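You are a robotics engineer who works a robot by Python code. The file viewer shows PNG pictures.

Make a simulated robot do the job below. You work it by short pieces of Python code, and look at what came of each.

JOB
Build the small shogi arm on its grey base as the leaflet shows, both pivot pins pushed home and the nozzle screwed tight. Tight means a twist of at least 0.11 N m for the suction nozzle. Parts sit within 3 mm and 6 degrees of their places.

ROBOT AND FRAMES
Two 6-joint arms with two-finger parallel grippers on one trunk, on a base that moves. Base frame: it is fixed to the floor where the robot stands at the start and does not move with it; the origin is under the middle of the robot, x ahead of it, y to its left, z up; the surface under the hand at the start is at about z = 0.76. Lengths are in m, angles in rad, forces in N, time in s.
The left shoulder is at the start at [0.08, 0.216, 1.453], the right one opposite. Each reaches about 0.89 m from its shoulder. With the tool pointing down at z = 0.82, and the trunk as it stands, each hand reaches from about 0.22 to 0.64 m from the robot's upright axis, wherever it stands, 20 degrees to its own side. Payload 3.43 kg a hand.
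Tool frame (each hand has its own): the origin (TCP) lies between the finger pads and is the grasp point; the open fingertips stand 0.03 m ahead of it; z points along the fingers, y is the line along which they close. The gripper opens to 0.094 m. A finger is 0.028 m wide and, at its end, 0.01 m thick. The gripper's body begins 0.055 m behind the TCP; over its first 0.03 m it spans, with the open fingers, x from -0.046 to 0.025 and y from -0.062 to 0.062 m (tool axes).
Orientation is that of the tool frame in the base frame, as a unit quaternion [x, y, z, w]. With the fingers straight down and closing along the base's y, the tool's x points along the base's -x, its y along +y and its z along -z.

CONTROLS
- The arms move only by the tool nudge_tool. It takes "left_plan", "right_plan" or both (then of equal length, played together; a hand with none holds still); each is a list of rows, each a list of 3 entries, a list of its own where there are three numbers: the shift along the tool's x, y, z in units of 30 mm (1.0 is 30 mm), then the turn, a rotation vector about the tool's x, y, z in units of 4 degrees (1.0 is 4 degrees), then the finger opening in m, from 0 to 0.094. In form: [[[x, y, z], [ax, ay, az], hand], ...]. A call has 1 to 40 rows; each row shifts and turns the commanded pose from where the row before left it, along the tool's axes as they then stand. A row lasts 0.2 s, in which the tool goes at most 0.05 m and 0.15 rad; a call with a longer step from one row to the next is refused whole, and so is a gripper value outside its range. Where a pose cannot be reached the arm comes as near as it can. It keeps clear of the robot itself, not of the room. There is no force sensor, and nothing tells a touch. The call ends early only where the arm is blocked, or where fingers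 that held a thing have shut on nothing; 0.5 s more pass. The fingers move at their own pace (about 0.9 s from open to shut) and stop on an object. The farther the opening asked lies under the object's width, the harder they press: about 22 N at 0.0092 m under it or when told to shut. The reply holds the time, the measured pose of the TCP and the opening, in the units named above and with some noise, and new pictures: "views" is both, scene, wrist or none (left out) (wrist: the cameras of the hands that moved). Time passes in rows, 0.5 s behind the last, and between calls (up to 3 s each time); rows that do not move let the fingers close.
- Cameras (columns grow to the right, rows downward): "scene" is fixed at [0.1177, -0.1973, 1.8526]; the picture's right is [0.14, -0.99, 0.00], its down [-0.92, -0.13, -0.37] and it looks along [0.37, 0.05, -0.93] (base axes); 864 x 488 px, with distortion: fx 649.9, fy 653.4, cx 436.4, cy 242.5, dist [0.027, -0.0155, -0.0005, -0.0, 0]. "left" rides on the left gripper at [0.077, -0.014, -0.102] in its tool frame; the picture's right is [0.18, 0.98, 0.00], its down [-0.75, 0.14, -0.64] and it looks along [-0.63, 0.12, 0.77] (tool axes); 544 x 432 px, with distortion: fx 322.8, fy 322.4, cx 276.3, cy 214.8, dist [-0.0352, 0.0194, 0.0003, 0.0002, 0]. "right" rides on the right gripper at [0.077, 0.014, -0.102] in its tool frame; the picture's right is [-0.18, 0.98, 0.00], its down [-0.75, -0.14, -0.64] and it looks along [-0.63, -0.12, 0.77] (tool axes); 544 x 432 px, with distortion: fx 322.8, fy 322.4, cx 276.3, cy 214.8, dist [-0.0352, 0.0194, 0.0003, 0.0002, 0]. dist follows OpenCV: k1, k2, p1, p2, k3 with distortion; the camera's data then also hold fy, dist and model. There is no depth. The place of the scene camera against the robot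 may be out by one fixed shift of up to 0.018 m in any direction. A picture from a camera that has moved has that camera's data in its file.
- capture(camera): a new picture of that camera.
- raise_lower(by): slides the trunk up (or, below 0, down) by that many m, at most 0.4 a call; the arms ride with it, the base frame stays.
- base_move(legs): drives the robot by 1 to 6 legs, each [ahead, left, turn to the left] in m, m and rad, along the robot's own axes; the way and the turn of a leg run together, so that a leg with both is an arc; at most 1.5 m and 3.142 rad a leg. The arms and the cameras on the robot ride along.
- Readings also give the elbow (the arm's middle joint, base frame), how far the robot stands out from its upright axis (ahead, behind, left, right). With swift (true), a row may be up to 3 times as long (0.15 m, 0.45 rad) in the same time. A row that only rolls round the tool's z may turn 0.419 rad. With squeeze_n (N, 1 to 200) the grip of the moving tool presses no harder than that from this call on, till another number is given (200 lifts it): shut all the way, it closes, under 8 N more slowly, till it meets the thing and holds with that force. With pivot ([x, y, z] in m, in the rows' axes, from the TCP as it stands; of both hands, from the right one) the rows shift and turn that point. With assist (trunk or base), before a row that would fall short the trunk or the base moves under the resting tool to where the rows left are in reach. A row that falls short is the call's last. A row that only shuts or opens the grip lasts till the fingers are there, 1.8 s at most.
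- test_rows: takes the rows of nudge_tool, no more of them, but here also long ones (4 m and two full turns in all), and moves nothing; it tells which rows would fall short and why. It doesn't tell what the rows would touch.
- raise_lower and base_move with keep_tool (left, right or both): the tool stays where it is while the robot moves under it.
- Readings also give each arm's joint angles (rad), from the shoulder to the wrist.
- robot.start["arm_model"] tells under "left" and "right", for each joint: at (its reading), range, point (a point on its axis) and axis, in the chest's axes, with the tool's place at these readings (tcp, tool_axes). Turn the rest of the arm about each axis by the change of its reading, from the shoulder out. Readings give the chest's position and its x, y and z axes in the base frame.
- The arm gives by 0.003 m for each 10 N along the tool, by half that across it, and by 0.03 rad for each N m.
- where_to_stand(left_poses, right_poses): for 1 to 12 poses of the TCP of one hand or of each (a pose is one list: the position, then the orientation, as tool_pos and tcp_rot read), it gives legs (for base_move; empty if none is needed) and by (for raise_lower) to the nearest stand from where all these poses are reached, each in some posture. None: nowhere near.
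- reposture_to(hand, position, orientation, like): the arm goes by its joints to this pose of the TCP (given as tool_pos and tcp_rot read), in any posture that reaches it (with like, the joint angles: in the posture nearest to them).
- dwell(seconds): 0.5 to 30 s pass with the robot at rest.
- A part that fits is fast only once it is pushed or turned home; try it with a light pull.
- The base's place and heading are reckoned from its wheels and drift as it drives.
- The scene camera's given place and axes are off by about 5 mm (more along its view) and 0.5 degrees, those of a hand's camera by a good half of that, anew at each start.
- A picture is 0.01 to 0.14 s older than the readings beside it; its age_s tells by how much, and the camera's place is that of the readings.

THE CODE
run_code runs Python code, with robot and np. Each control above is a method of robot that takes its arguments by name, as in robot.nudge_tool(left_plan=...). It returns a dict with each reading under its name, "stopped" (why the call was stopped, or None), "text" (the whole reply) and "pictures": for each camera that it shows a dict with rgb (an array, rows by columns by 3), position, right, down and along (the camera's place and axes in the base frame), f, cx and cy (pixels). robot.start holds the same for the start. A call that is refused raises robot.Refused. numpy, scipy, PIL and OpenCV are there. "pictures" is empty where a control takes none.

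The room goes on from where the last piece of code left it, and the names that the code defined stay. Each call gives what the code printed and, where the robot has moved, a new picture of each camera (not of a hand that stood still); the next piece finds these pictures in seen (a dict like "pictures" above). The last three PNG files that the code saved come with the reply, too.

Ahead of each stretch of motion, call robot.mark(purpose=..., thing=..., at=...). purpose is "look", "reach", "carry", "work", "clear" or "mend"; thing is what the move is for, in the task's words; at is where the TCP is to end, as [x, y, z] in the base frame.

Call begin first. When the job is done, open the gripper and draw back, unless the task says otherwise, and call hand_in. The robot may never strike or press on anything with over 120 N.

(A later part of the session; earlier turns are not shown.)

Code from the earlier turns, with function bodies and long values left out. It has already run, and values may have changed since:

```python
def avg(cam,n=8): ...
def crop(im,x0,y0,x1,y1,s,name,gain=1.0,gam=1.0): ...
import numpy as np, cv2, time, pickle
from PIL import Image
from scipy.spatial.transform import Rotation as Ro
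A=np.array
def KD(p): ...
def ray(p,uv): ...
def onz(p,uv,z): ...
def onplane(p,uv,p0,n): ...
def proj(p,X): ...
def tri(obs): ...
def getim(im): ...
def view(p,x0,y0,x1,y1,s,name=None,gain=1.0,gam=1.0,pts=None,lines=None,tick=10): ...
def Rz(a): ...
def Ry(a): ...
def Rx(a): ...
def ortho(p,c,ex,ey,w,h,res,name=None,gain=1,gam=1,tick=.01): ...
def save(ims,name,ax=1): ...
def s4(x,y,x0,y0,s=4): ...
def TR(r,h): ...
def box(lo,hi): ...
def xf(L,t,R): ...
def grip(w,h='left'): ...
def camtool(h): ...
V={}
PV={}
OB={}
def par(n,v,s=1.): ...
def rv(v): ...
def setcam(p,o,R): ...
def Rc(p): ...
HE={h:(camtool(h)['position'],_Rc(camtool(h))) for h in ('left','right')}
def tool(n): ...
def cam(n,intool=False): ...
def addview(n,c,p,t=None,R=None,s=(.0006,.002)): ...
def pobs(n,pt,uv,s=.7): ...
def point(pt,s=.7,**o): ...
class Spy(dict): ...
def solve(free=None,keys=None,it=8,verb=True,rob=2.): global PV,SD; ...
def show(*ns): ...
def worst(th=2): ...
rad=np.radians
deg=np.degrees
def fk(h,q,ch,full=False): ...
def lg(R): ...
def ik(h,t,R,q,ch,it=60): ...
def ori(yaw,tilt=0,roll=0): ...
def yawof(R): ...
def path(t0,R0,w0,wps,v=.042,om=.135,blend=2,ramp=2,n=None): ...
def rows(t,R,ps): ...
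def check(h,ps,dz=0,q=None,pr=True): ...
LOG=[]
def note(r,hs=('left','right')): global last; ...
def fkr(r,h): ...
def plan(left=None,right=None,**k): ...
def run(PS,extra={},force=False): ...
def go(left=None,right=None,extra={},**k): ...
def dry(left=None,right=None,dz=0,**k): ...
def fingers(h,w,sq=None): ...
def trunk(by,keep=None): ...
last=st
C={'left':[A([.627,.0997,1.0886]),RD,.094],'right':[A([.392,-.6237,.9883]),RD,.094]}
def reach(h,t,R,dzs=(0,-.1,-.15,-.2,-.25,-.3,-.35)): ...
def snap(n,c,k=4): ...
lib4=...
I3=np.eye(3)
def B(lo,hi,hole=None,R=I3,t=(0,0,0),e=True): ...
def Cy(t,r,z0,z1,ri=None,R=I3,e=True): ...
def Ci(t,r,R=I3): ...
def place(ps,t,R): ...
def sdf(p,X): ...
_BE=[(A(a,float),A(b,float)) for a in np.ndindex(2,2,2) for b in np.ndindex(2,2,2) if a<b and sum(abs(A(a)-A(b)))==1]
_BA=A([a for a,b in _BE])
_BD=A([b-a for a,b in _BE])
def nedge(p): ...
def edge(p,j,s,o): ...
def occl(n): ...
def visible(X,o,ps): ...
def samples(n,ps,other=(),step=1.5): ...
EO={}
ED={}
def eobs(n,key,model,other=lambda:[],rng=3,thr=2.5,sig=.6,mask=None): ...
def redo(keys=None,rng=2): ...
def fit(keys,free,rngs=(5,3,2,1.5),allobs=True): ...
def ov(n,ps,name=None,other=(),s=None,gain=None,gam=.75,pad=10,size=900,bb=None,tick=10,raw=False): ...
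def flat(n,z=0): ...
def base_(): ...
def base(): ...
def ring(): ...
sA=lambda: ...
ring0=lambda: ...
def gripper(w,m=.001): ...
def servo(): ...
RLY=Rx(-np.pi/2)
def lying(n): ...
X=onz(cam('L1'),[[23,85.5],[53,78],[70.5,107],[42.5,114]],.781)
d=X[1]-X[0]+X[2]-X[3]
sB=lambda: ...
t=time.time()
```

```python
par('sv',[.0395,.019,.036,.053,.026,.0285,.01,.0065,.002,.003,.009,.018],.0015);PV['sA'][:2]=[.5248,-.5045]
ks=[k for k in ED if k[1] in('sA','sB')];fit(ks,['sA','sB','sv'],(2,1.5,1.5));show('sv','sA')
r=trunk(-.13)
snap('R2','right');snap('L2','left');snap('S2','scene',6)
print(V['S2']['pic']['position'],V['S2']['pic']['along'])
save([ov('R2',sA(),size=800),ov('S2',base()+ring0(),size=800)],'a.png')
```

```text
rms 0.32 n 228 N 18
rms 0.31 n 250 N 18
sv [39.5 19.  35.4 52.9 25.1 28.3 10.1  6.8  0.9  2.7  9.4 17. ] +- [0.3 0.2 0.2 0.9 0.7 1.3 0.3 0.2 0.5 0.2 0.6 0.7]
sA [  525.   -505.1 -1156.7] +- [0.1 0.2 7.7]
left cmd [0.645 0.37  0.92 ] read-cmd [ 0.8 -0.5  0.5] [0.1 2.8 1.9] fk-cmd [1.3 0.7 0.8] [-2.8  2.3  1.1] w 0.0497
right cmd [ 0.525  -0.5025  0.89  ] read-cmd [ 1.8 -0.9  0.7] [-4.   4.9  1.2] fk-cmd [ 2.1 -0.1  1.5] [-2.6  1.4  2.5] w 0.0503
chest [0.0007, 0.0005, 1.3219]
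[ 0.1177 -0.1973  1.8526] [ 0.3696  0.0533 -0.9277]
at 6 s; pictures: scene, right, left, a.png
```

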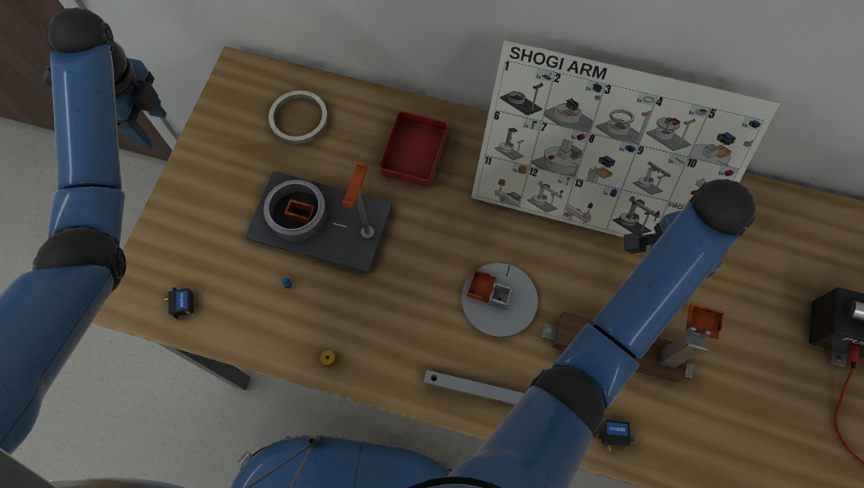

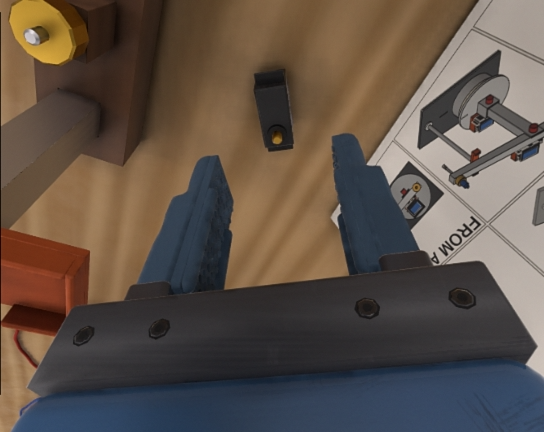

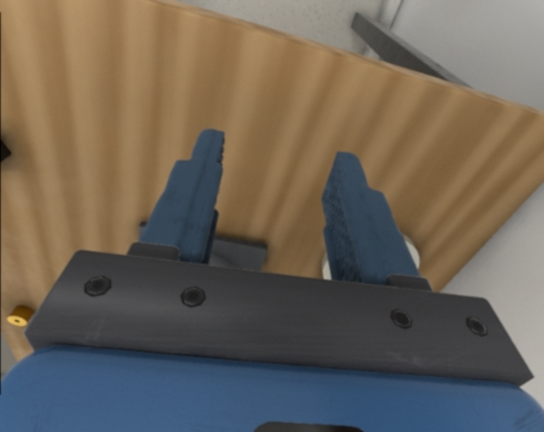

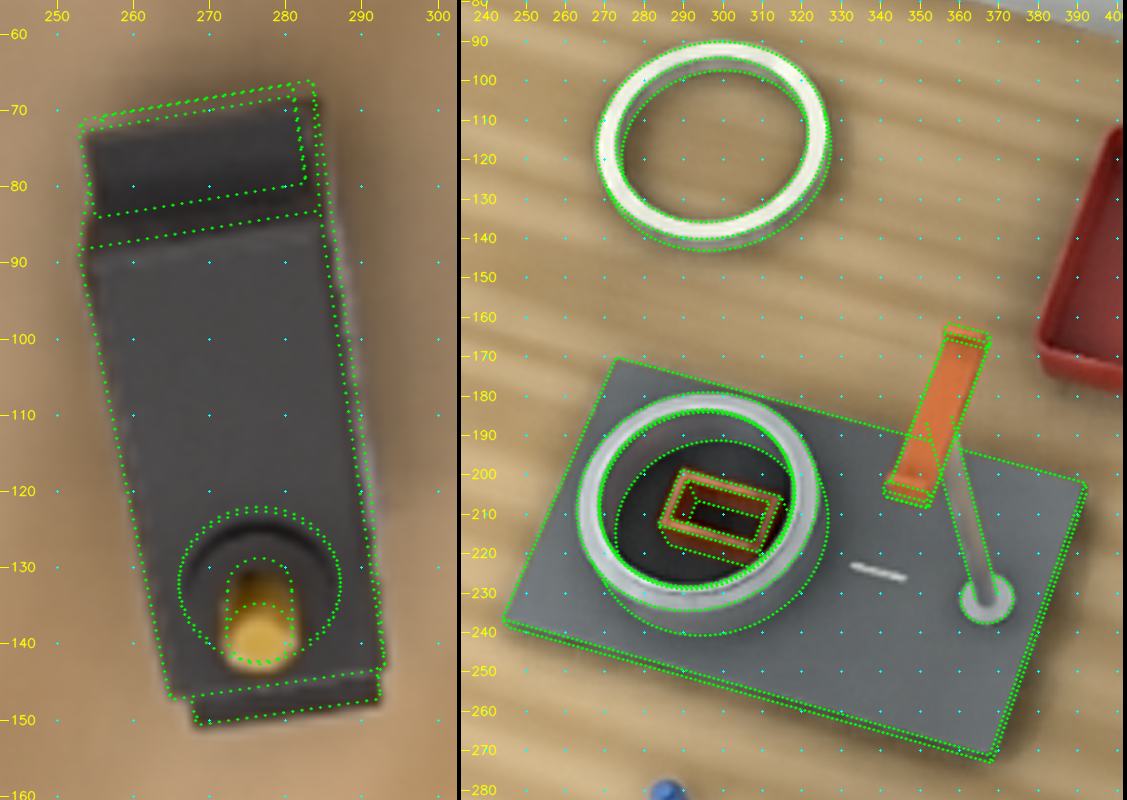

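```python
def toolest(r,h,p):
    Rp=Rc(p)@HE[h][1].T;E=[fkr(r,h),TR(r,h),(A(p['position'])-Rp@HE[h][0],Rp)]
    return np.mean([e[0] for e in E],0),Ro.from_matrix([e[1] for e in E]).mean().as_matrix()
def snap(n,c,k=4):
    p=avg(c,k)
    if c=='scene': addview(n,c,p,s=(.0003,.0003))
    else: addview(n,c,p,*toolest(last,c,p),s=(.0006,.0015))
    V[n]['log']=len(LOG)-1;V[n]['w']=last.get(c+'_width')
    return cam(n)
for n,v in V.items():
    if v['cam']!='scene':
        v['t'],v['Rt']=toolest(LOG[v.get('log',0)][0],v['cam'],v['pic']);par('d_'+n,np.zeros(6),[.0006]*3+[.0015]*3)
point('stud',R2=[32.5,35.5],s=1.5);point('stFR',R2=[123,166],s=1.5);point('lfR',R2=[331,218],s=1.5)
par('sv',[.039,.019,.036,.052,.026,.0285,.0097,.006,.002,.003,.009,.017],.001)
eobs('R2','sA',sA);eobs('L2','base',base);eobs('L2','ring',ring0)
solve();fit(list(ED),None,(2.5,1.5,1.2))
show('c_scene','c_left','c_right','zt','sA','sv','base','d_R0','d_R1','d_R2');worst(1.3)
save([ov('R2',sA(),size=800),ov('R2',sA(),size=800,raw=True,gain=2)],'a.png')
view(cam('R2'),0,0,180,200,5,'b.png',1.5,.8,pts=[PV['stud'],PV['stFR']])
```

```text
rms 0.29 n 3655 N 184
rms 0.25 n 3194 N 184
c_scene [13.7 -3.5 -5.4 -0.2 -6.5  0.5] +- [1.2 1.6 1.3 1.2 1.3 0.9]
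c_left [ 0.  -1.4  0.5  7.2  8.8 -0.6] +- [0.5 0.3 0.9 1.6 1.4 1.3]
c_right [ 2.4 -0.1  2.7  1.7 -1.2 -0.5] +- [0.6 0.5 0.9 3.  2.7 2.3]
zt [761.1] +- [1.]
sA [  524.5  -505.2 -1162.6] +- [0.5 0.6 4. ]
sv [39.4 19.2 35.3 51.9 25.4 29.   9.9  6.5  1.6  2.5 10.  17.1] +- [0.2 0.1 0.2 0.5 0.7 0.5 0.3 0.1 0.6 0.1 0.6 0.3]
base [  579.5   127.8 -1711.9] +- [0.4 0.5 1.2]
d_R0 [-0.1 -0.  -0.  -0.3 -0.3  0. ] +- [0.5 0.5 0.5 1.5 1.4 1.4]
d_R1 [ 0.   0.4 -0.2  0.6 -0.   0. ] +- [0.4 0.5 0.5 1.4 1.4 1.4]
d_R2 [ 0.2 -0.2  0.  -0.1 -0.  -0. ] +- [0.4 0.4 0.5 1.5 1.5 1.4]
at 6 s; pictures: a.png, b.png
```

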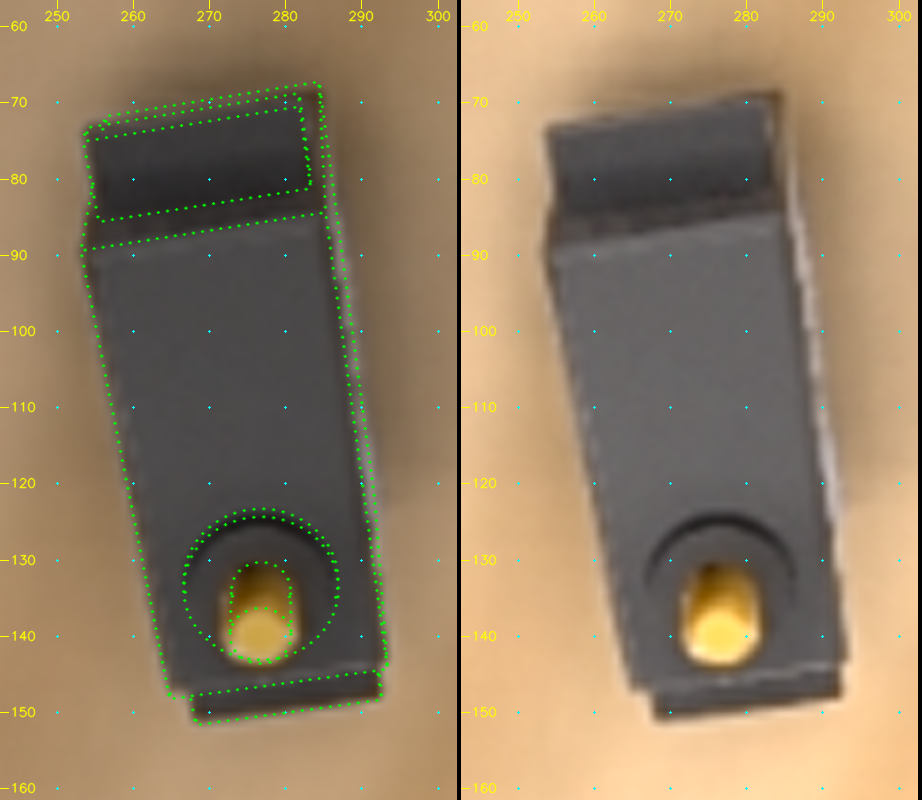

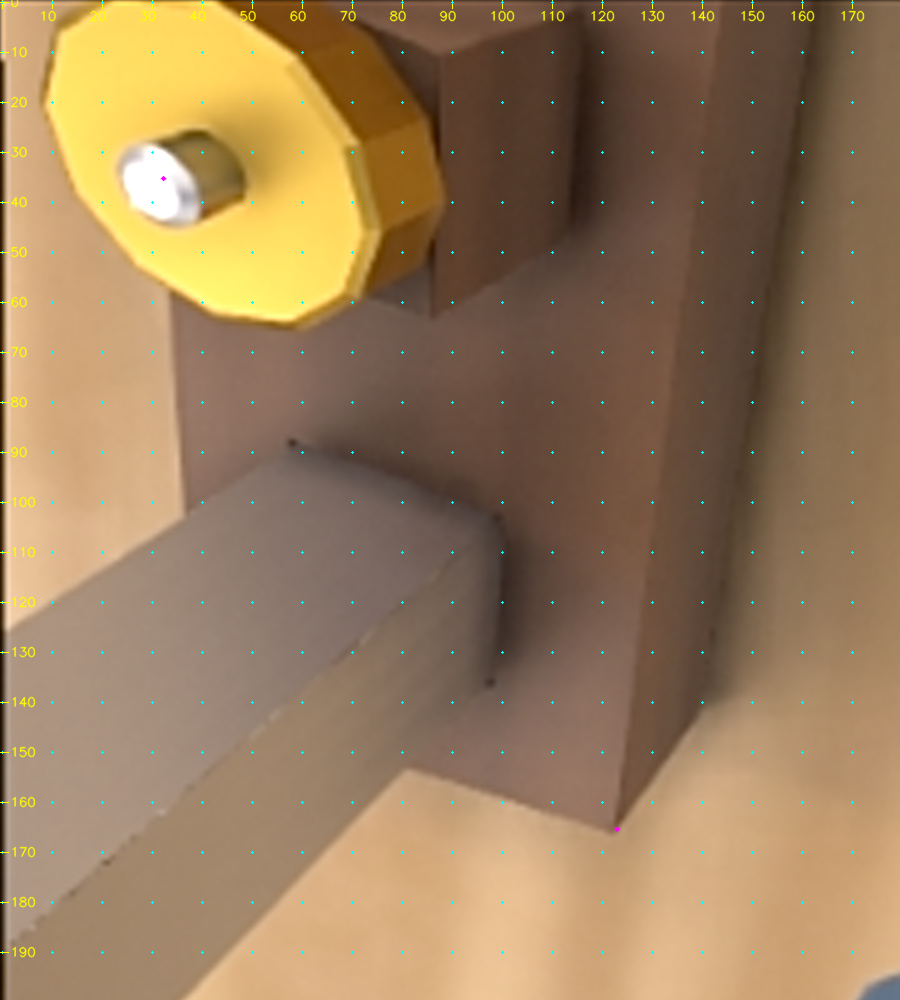

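```python
def sync(n): h=V[n]['cam'];t,R=tool(n);print('sync',np.round((t-C[h][0])*1e3,1),np.round(lg(R@C[h][1].T)*1e3,1));C[h][0]=t.copy();C[h][1]=R.copy()
sync('R2');sync('L2')
t,R=flat('sA');g=t+R@[.003,0,.026+.03];print(g)
go(right=[(g+[0,0,.025],ori(deg(PV['sA'][2])),.04,.025),(g,None,.036,.014)])
snap('R3','right')
def cambox(n): c=cam(n);return xf(box([-.0125,-.0125,-.028],[.0125,.0125,-.003]),c['position'],c['R'])
save([view(cam('S0'),790,360,860,430,8,None,2,.8,lines=cambox('R0')),view(cam('S0'),220,55,290,125,8,None,2,.8,lines=cambox('L0')),view(cam('S1'),635,165,705,235,8,None,2,.8,lines=cambox('R1'))],'a.png')
ov('R3',sA(),'b.png',pad=40)
```

```text
sync [1.5 0.1 0.6] [-2.7  3.3  1.3]
sync [1.2 0.4 0.6] [-1.4  2.1  2.1]
[ 0.5257 -0.508   0.8171]
right cmd [ 0.5257 -0.508   0.8171] read-cmd [-0.4 -1.3 -1.8] [ 0.6 -2.8  2.1] fk-cmd [-0.   0.2 -1.1] [ 1.8 -2.4  3.9] w 0.0379
at 7 s; pictures: scene, right, a.png, b.png
```

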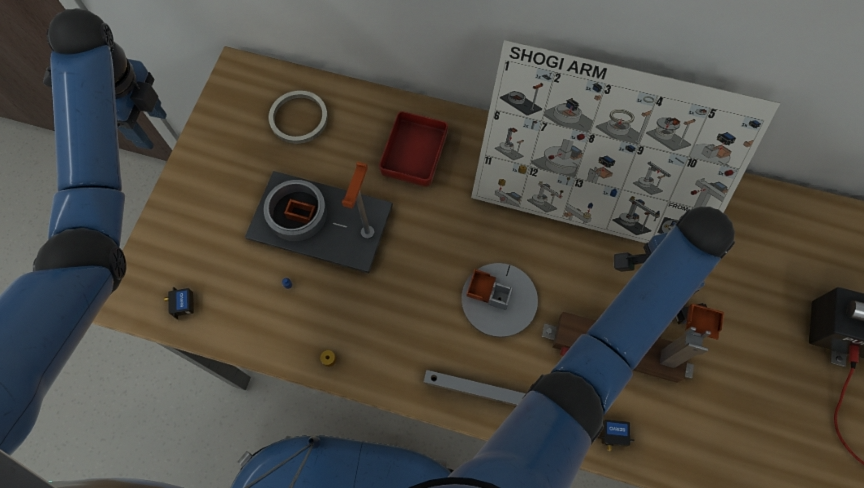

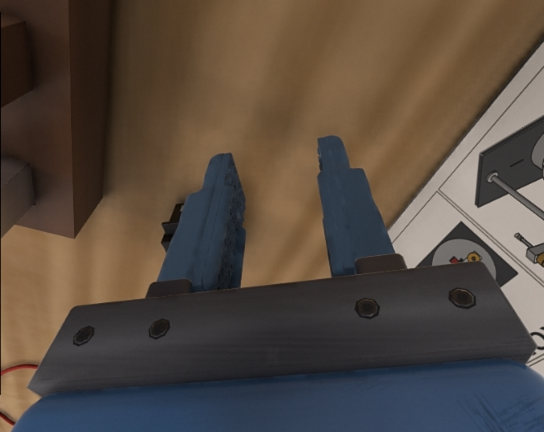

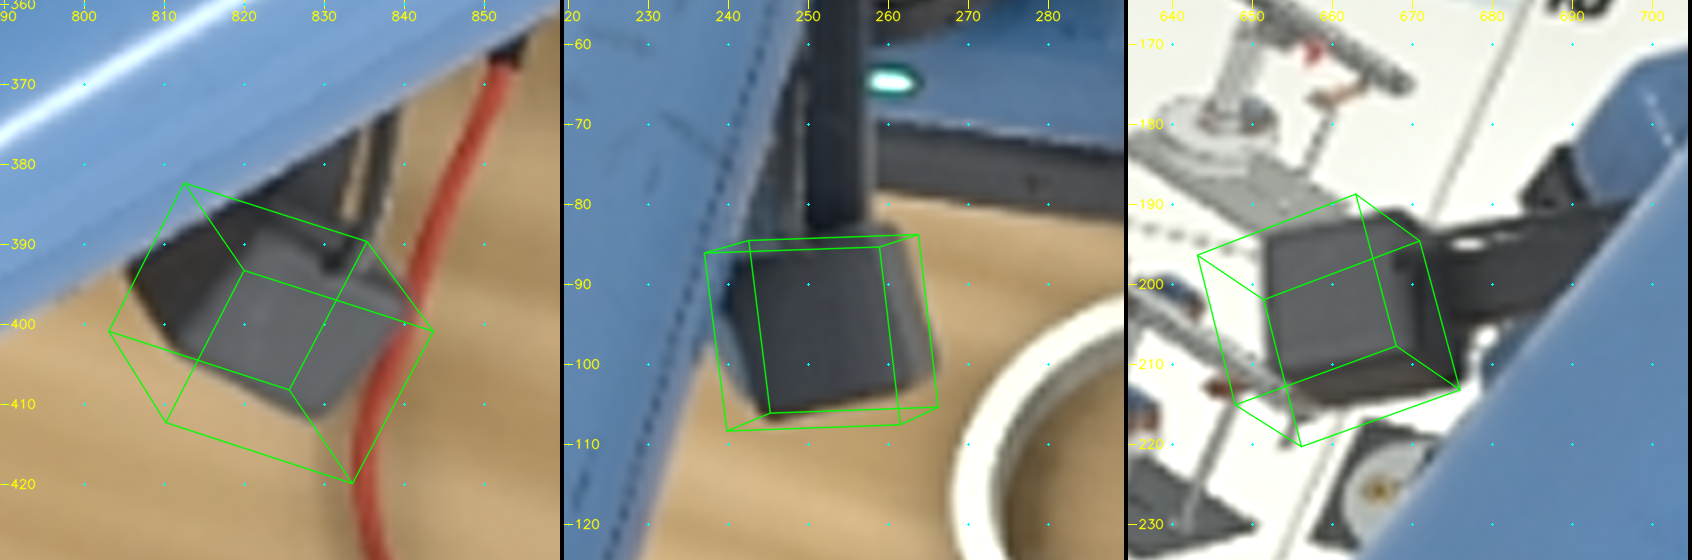

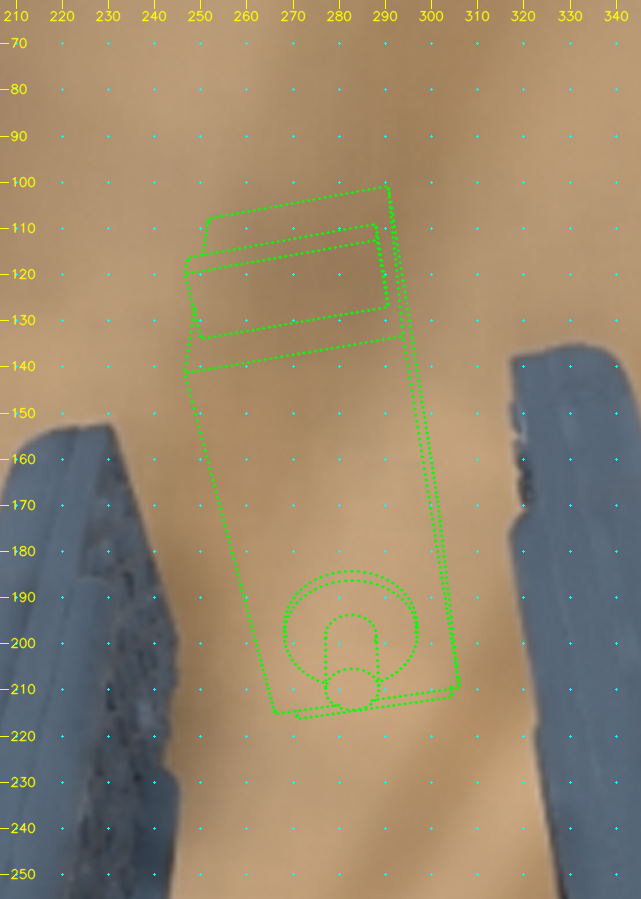

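```python
print(last['text']);print(LOG[-2][0]['text'])
snap('S3','scene',6)
save([view(cam('S3'),610,230,740,350,7,None,2,.8),view(cam('S2'),610,230,740,350,7,None,2,.8)],'a.png')
view(cam('R3'),130,170,260,300,7,'b.png',2,.7)
ps=path(*LOG[-2][1]['right'],[(g+[0,0,.025],ori(deg(PV['sA'][2])),.04,.025),(g,None,.036,.014)])
for r_ in rows(*LOG[-2][1]['right'][:2],ps):print(np.round(r_[0],3),np.round(r_[1],3),r_[2])
print(onz(cam('R3'),[[170,225]],.775))
```

```text
t: 7.2
left_tool_pos: [0.6451, 0.3702, 0.9197]
left_tcp_rot: [0.731, 0.683, -0.001, -0.001]
left_width: 0.0497
left_joint angles: [0.267, 0.735, 0.0, 1.101, 0.002, -1.84, -1.906]
left_elbow: [0.3391, 0.2873, 1.0792]
right_tool_pos: [0.5253, -0.5093, 0.8153]
right_tcp_rot: [0.548, 0.836, 0.001, 0.001]
right_width: 0.0379
right_joint angles: [0.583, 0.522, 0.0, 1.148, 0.003, -1.669, 0.576]
right_elbow: [0.2567, -0.333, 1.0264]
right joints allow a turn about the tool's z of: [2.269, -3.491]
trunk travel left (down, up): [-0.654, 0.186]
robot x, y, heading: [-0.0045, -0.0025, -0.001]
stands out: [0.695, 0.332, 0.475, 0.562]
chest position: [0.001, 0.0004, 1.3219]
chest axes: [[1.0, 0.0, -0.0003], [0.0, 1.0, 0.0001], [0.0003, -0.0001, 1.0]]
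t: 5.7
left_tool_pos: [0.6458, 0.3695, 0.9205]
left_tcp_rot: [0.731, 0.683, -0.001, -0.001]
left_width: 0.0497
left_joint angles: [0.267, 0.737, 0.0, 1.098, 0.002, -1.838, -1.906]
left_elbow: [0.341, 0.2868, 1.078]
right_tool_pos: [0.5268, -0.5034, 0.8907]
right_tcp_rot: [0.537, 0.844, -0.003, -0.001]
right_width: 0.0503
right_joint angles: [0.571, 0.541, 0.0, 1.353, -0.003, -1.894, 0.56]
right_elbow: [0.2645, -0.3356, 1.0324]
trunk travel left (down, up): [-0.654, 0.186]
robot x, y, heading: [-0.0045, -0.0025, -0.001]
stands out: [0.696, 0.332, 0.475, 0.556]
chest position: [0.0007, 0.0005, 1.3219]
chest axes: [[1.0, 0.0, -0.0001], [0.0, 1.0, 0.0], [0.0001, 0.0, 1.0]]
[-0.023 -0.007  0.212] [0.    0.    0.054] 0.0487
[-0.06  -0.019  0.545] [0.    0.    0.138] 0.0453
[-0.063 -0.019  0.691] [0.    0.    0.145] 0.0411
[-0.028 -0.008  0.549] [0.    0.    0.064] 0.0381
[-0.001 -0.     0.312] [0.    0.    0.003] 0.0366
[0.   0.   0.12] [0. 0. 0.] 0.036
[ 0.4738 -0.5645  0.775 ]
at 7 s; pictures: a.png, b.png
```

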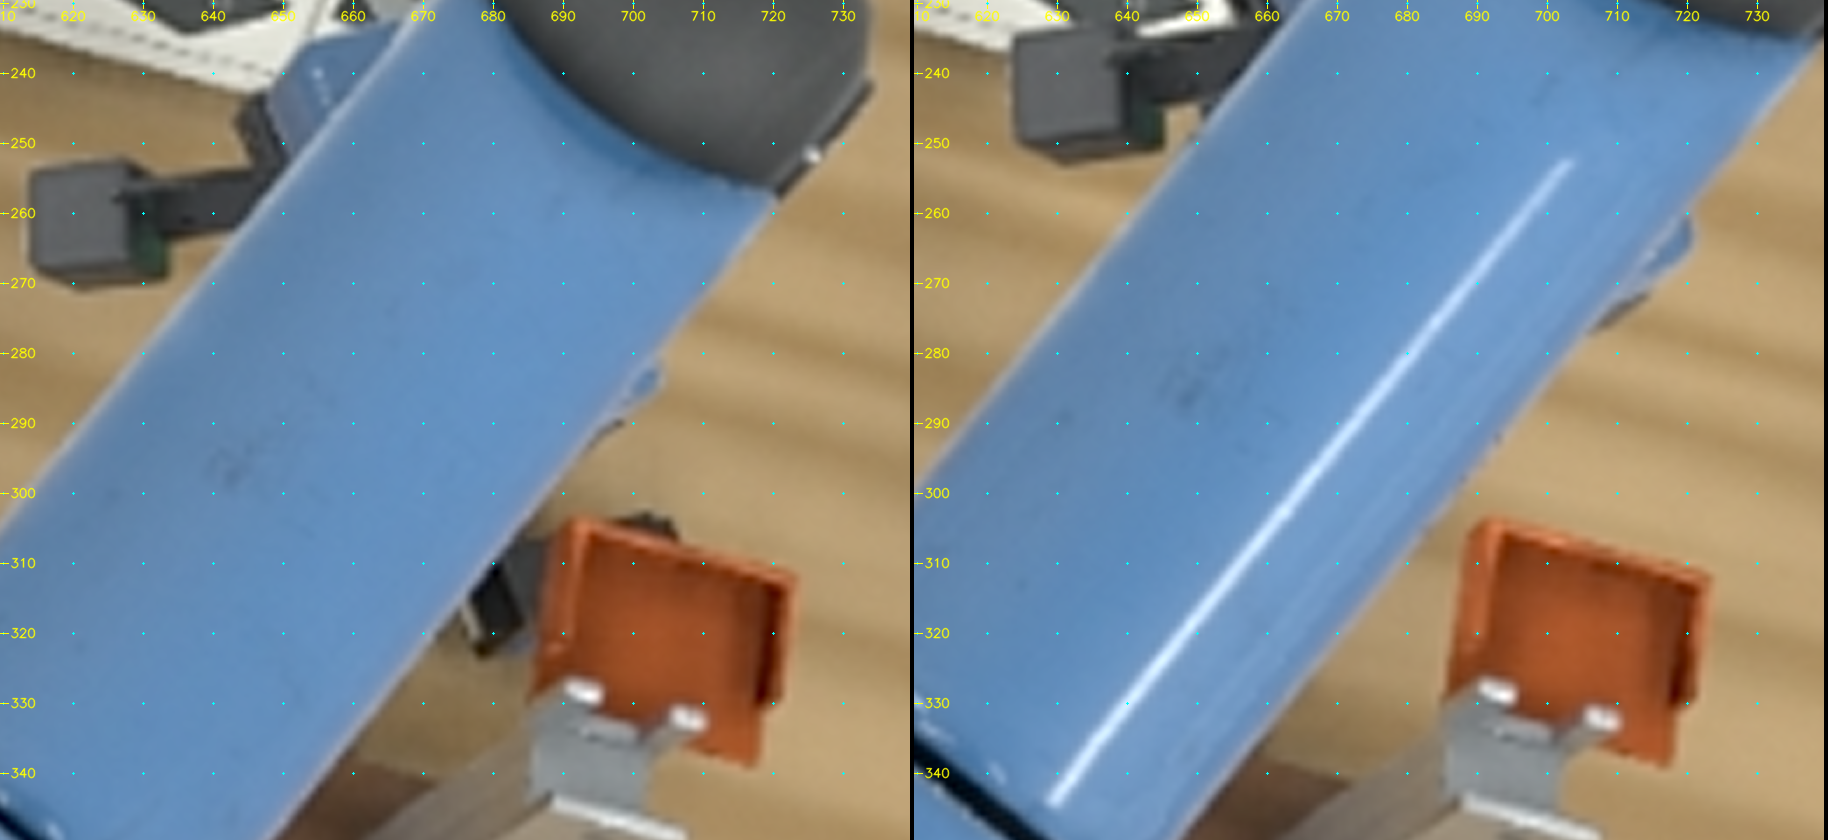

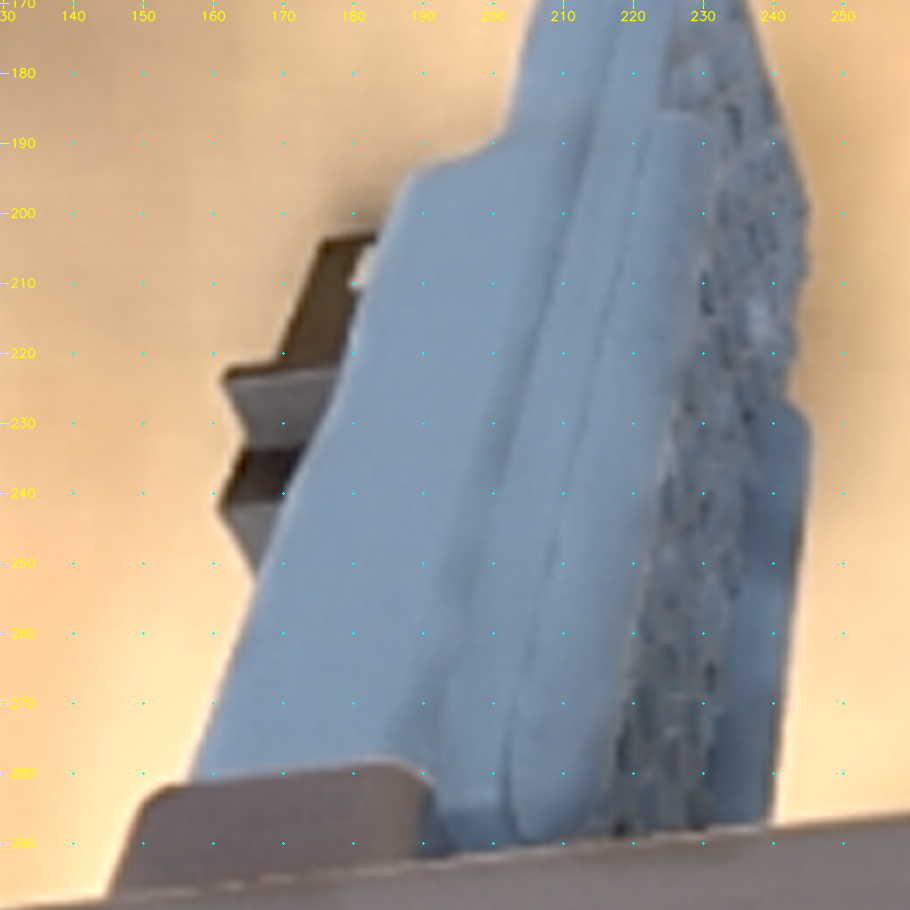

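```python
zt=PV['zt'][0]
print(onz(cam('R3'),[175.5,203.3],zt),onz(cam('R3'),[160.7,242],zt+.0355),onz(cam('R3'),[161.3,223.8],zt+.0285))
X=onz(cam('R3'),[160.7,242],zt+.0355);a=rad(-64)
par('sA2',[*(X+Rz(a)@[.0197,.0096,0])[:2],a],[.05,.05,.3]);sA2=lambda:place(servo(),*flat('sA2'))
def column():
    h,H0,H1,e,tk,zb,ps_,zs=PV['colm'];b0,b1,bv,bf,bw,bt,bs=PV['cbr'];zh,rh=PV['chole']
    Rh=Rx(np.pi/2)
    return [B([-h,-h,0],[h,h,H0]),B([-h-e,-h-PV['cear'][0],zb],[h,-h-PV['cear'][0]+tk,H1]),B([-h,h+PV['cear'][0]-tk,H0],[-ps_,h+PV['cear'][0],H1]),B([ps_,h+PV['cear'][0]-tk,H0],[h,h+PV['cear'][0],H1]),
     B([-ps_,h+PV['cear'][0]-tk,H0],[ps_,h+PV['cear'][0],zs]),B([b0,h,bf-.003],[b1,bv,bf]),B([b0,bs,bf],[b0+bt,bv,bw]),B([b1-bt,bs,bf],[b1,bv,bw]),B([b0,bv-bt,bf],[b1,bv,bw]),
     Ci([0,-h-PV['cear'][0],zh],rh,Rh),Ci([0,-h-PV['cear'][0]+tk,zh],rh,Rh)]
par('col',[.4028,-.5345,rad(-98)],[.05,.05,.3]);par('colm',[.0125,.149,.171,.002,.003,.147,.007,.153],.002);par('cear',[0],.001);par('cbr',[-.013,.033,.052,.148,.159,.003,.024],.002);par('chole',[.159,.003],.002)
col0=lambda:place(column(),*flat('col'))
eobs('R3','sA2',sA2);eobs('S3','sA2',sA2,col0)
fit([('R3','sA2'),('S3','sA2')],['sA2'],(3,2,1.5));show('sA2')
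save([ov('R3',sA2(),size=600,pad=20),ov('S3',sA2(),size=600,pad=20)],'a.png')
save([ov('R0',col0(),size=650),ov('R1',col0(),size=650),ov('S0',col0(),size=650)],'b.png')
d=abs(getim(V['S3']['pic'])-getim(V['S0']['pic'])).max(2);Image.fromarray(np.clip(d*6,0,255).astype(np.uint8)).save('c.png')
```

```text
[ 0.4735 -0.5592  0.7611] [ 0.4743 -0.5567  0.7966] [ 0.4727 -0.5506  0.7896]
rms 0.4 n 3 N 3
sA2 [  494.6  -567.8 -1055.1] +- [  1.4   1.7 287.3]
at 7 s; pictures: a.png, b.png, c.png
```

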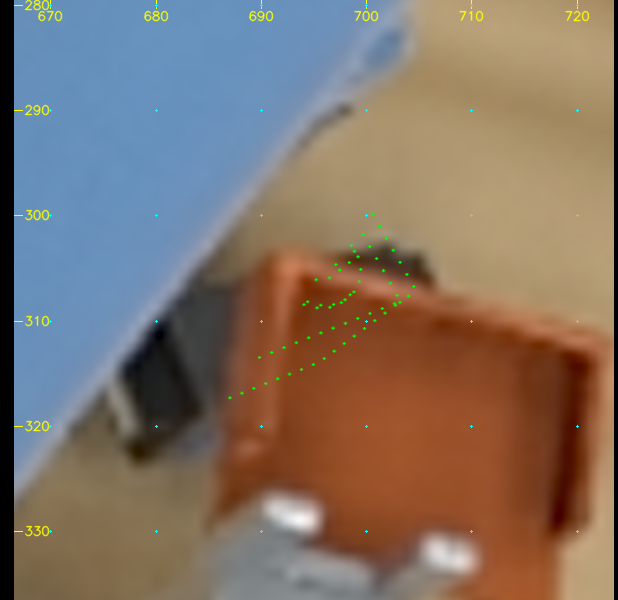

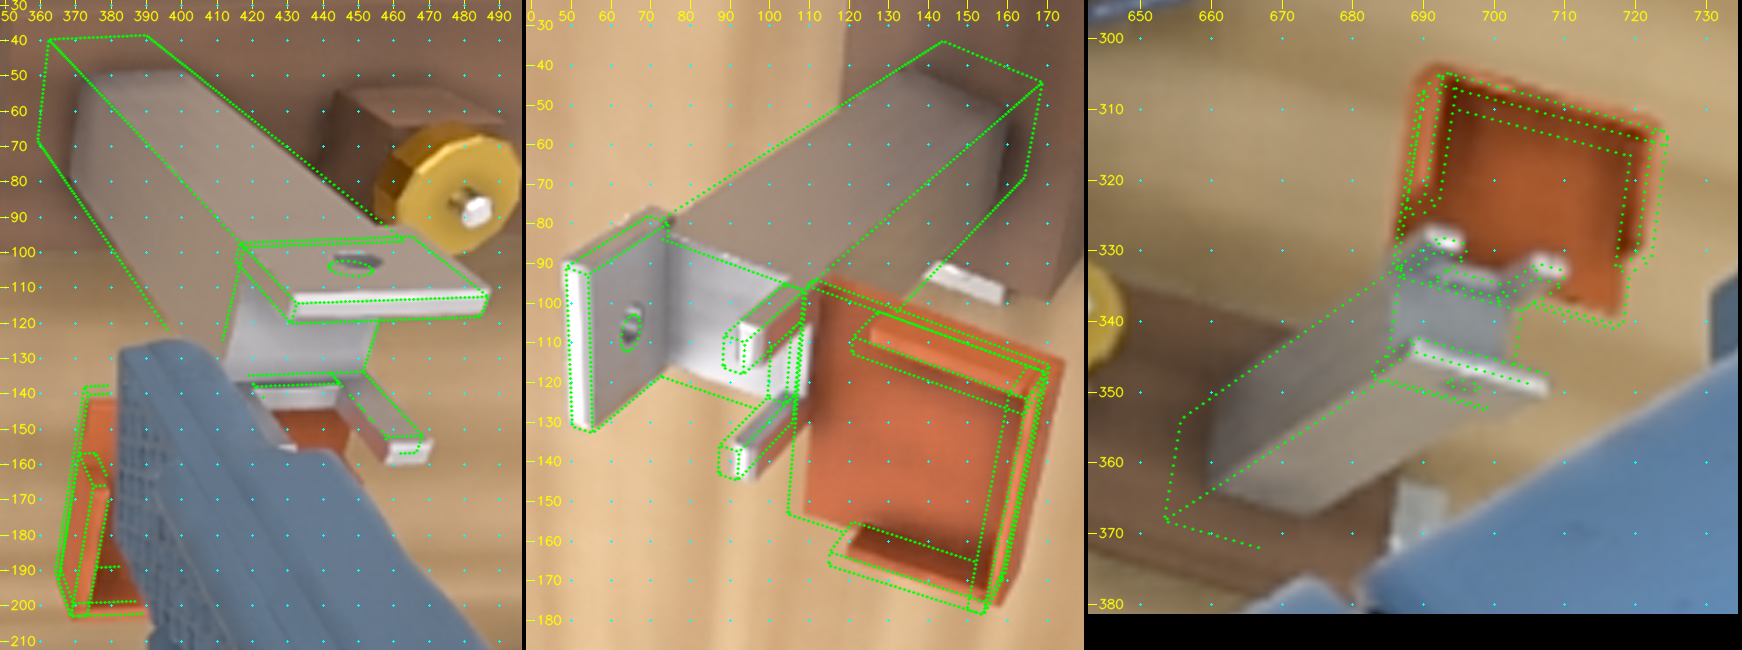

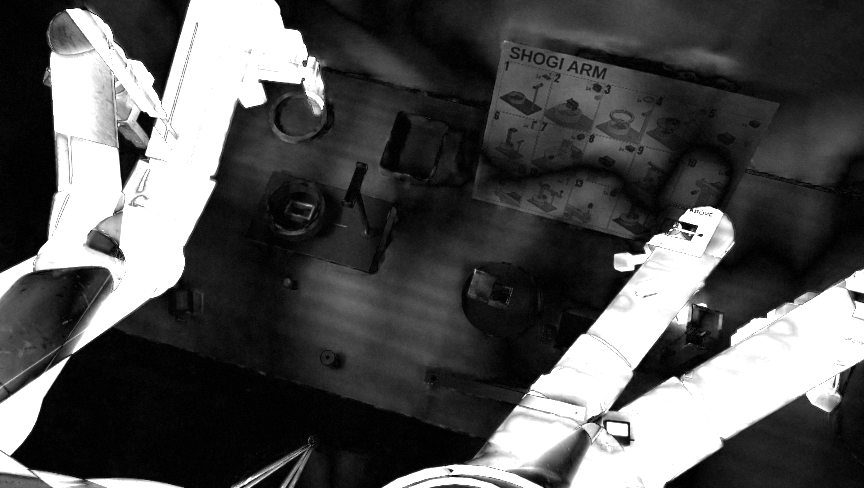

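```python
def occl(n):
    v=V[n];o=[]
    if v['cam']!='scene': o+=place(gripper(v['w']),*tool(n))
    r=LOG[v.get('log',0)][0]
    for h in('left','right'):
        if h==v['cam']: continue
        X,R,ax,pt=fk(h,r[h+'_joint angles'],A(r['chest position']),True)
        o+=place(gripper(r[h+'_width'],.002)+handbody(h),X,R)
        for a,b,rr in((pt[1],pt[3],.06),(pt[3],pt[5],.036)):
            d=b-a;l=np.linalg.norm(d);o.append(Cy(a,rr,-.04,l+.04,R=Ro.align_vectors([d],[[0,0,1]])[0].as_matrix()))
    return o
def handbody(h):
    s=1 if h=='right' else -1;o,R=HE[h];o=o+PV['c_'+h][:3];a,b=sorted([s*-.008,s*.024])
    return [B([-.026,-.052,-.135],[.026,.052,-.055]),B([-.046,-.03,-.135],[-.02,.03,-.055]),Cy([0,0,0],.036,-.245,-.135),B([-.013,-.013,-.028],[.013,.013,.001],R=R,t=o),B([.02,a,-.155],[.085,b,-.112])]
def cloud(ps,d=.004):
    o=[]
    for p in ps:
        if p['k']=='o': continue
        if p['k']=='b':
            g=[np.linspace(l,h,int(abs(h-l)/d)+2) for l,h in zip(p['lo'],p['hi'])];x=np.stack(np.meshgrid(*g),-1).reshape(-1,3)
            x=x[(np.isclose(x,p['lo'])|np.isclose(x,p['hi'])).any(1)]
        else:
            a=np.linspace(0,2*np.pi,int(6.3*p['r']/d)+6);z=np.linspace(p['z0'],p['z1'],int(abs(p['z1']-p['z0'])/d)+2);a,z=[v.ravel() for v in np.meshgrid(a,z)]
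            x=np.c_[p['r']*np.cos(a),p['r']*np.sin(a),z]
        o.append(x@p['R'].T+p['t'])
    return np.concatenate(o)
def clear(h,ps,obs,held=None,sub=2):
    out={};hb=cloud(handbody(h));hc=None if held is None else cloud(held,.003)
    for i,(t,R,w) in enumerate(ps):
        parts={'body':hb,'fing':cloud(gripper(w,0)[1:],.003)}
        if hc is not None: parts['held']=hc
        for a in ([1] if i==0 else np.arange(1,sub+1)/sub):
            t0,R0_,_=ps[max(i-1,0)];tt=t0+a*(t-t0);RR=R0_@rv(a*lg(R0_.T@R))
            for pn,X in parts.items():
                X=X@RR.T+tt
                for on,o in obs.items():
                    d=min(sdf(p,X).min() for p in o)
                    if d<out.get((pn,on),(.03,))[0]: out[(pn,on)]=(d,i)
    print(h,'clear',{'%s-%s'%k:(round(float(d)*1e3,1),i) for k,(d,i) in out.items()})
def stand_():
    L,W,H=PV['stn'];u,v,hw,hh=PV['stb']
    return [B([-L,-W,0],[0,0,H]),B([u-hw,v-hw,H],[u+hw,v+hw,hh])]
par('st',[.4299,-.5668,rad(-98)],[.05,.05,.3]);par('stn',[.225,.056,.033],.004);par('stb',[-.09,-.026,.0125,.065],.003)
stand=lambda:place(stand_(),*flat('st'))
def rod_():
    rc,hc,rs,hs,rr,Lr=PV['rodm']
    return [Cy([0,0,0],rc,0,hc),Cy([0,0,0],rs,hc,hs),Cy([0,0,0],rr,-Lr,0)]
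par('rodm',[.014,.009,.003,.017,.004,.06],.002);par('rod',[*PV['stud'][:2],0],[.01,.01,1e-4]);par('rodz',[.068],.005)
rod0=lambda:place(rod_(),*flat('rod',PV['rodz'][0]))
par('col',[.4035,-.5338,rad(-98)],[.05,.05,.3]);par('colm',[.012,.149,.171,.004,.003,.145,.006,.153],.001);par('cear',[.001],.001);par('cbr',[-.013,.033,.052,.146,.158,.003,.024],.002)
for n in('S0','R0','R1','R2','R3'):
    eobs(n,'col',col0,lambda:stand()+rod0());eobs(n,'st',stand,lambda:col0()+rod0());eobs(n,'rod',rod0,lambda:col0()+stand())
ks=[k for k in ED if k[1] in('col','st','rod')]
fit(ks,['col','st','stn','stb','rod','rodz'],(5,3));fit(ks,['col','st','stn','stb','rod','rodz','colm','cear','cbr','chole','rodm','d_R3'],(3,2,1.5))
show('col','st','stn','stb','rod','rodz','colm','cear','cbr','chole','rodm')
w=lambda:col0()+stand()+rod0()
save([ov('R0',w(),size=900),ov('R1',w(),size=900)],'a.png');save([ov('R2',w(),size=900),ov('S0',w(),size=1100)],'b.png')
for k in(('R3','sA2'),('S3','sA2')): ED.pop(k);OB.pop(k,None)
def mp(n,key,fn,uv,s=.7): OB[(n,key)]=lambda:(proj(cam(n),fn())-A(uv))/s
def loc(fr,x): t,R=fr;return A(x)@R.T+t
mp('R3','sA2p',lambda:loc(flat('sA2'),[[-.0197,-.0096,0],[-.0197,-.0096,.0353]]),[[175.5,203.3],[160.7,242]])
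mp('S3','sA2p',lambda:loc(flat('sA2'),[[-.0197,-.0096,0],[-.0197,-.0096,.0353],[.026,.0085,.029]]),[[678.3,323.7],[684.5,318],[705,303.3]])
solve(['sA2']);show('sA2');print(deg(PV['sA2'][2]),OB[('R3','sA2p')](),OB[('S3','sA2p')]())
```

```text
rms 0.56 n 3753 N 17
rms 0.43 n 3554 N 47
col [  403.9  -533.4 -1700.9] +- [0.  0.  1.4]
st [  429.4  -567.2 -1709.6] +- [0.  0.1 0.5]
stn [225.   55.2  33.4] +- [4.  0.  0.1]
stb [-89.6 -24.9  11.8  65.3] +- [0.1 0.  0.  0.1]
rod [ 417.1 -474.9    0. ] +- [0.  0.  0.1]
rodz [66.4] +- [0.1]
colm [ 11.9 147.8 171.2   3.    3.3 145.4   7.  151.1] +- [0.  0.1 0.1 0.1 0.1 0.6 0.1 0.2]
cear [1.5] +- [0.1]
cbr [-10.8  33.4  50.7 146.  157.1   2.3  24. ] +- [0.1 0.1 0.1 0.1 0.1 0.1 0.2]
chole [158.2   2. ] +- [0.3 0.2]
rodm [12.6 11.8  2.8 19.7  4.  60. ] +- [0.  0.1 0.  0.2 2.  2. ]
rms 0.8 n 10 N 3
sA2 [  490.3  -574.  -1208.4] +- [ 0.4  0.5 24. ]
-69.23409657073523 [[ 0.8904 -0.5621]
 [-0.9657  3.3461]] [[-1.5423 -0.1181]
 [-0.1016  0.1237]
 [ 0.3261 -0.314 ]]
at 7 s; pictures: a.png, b.png
```

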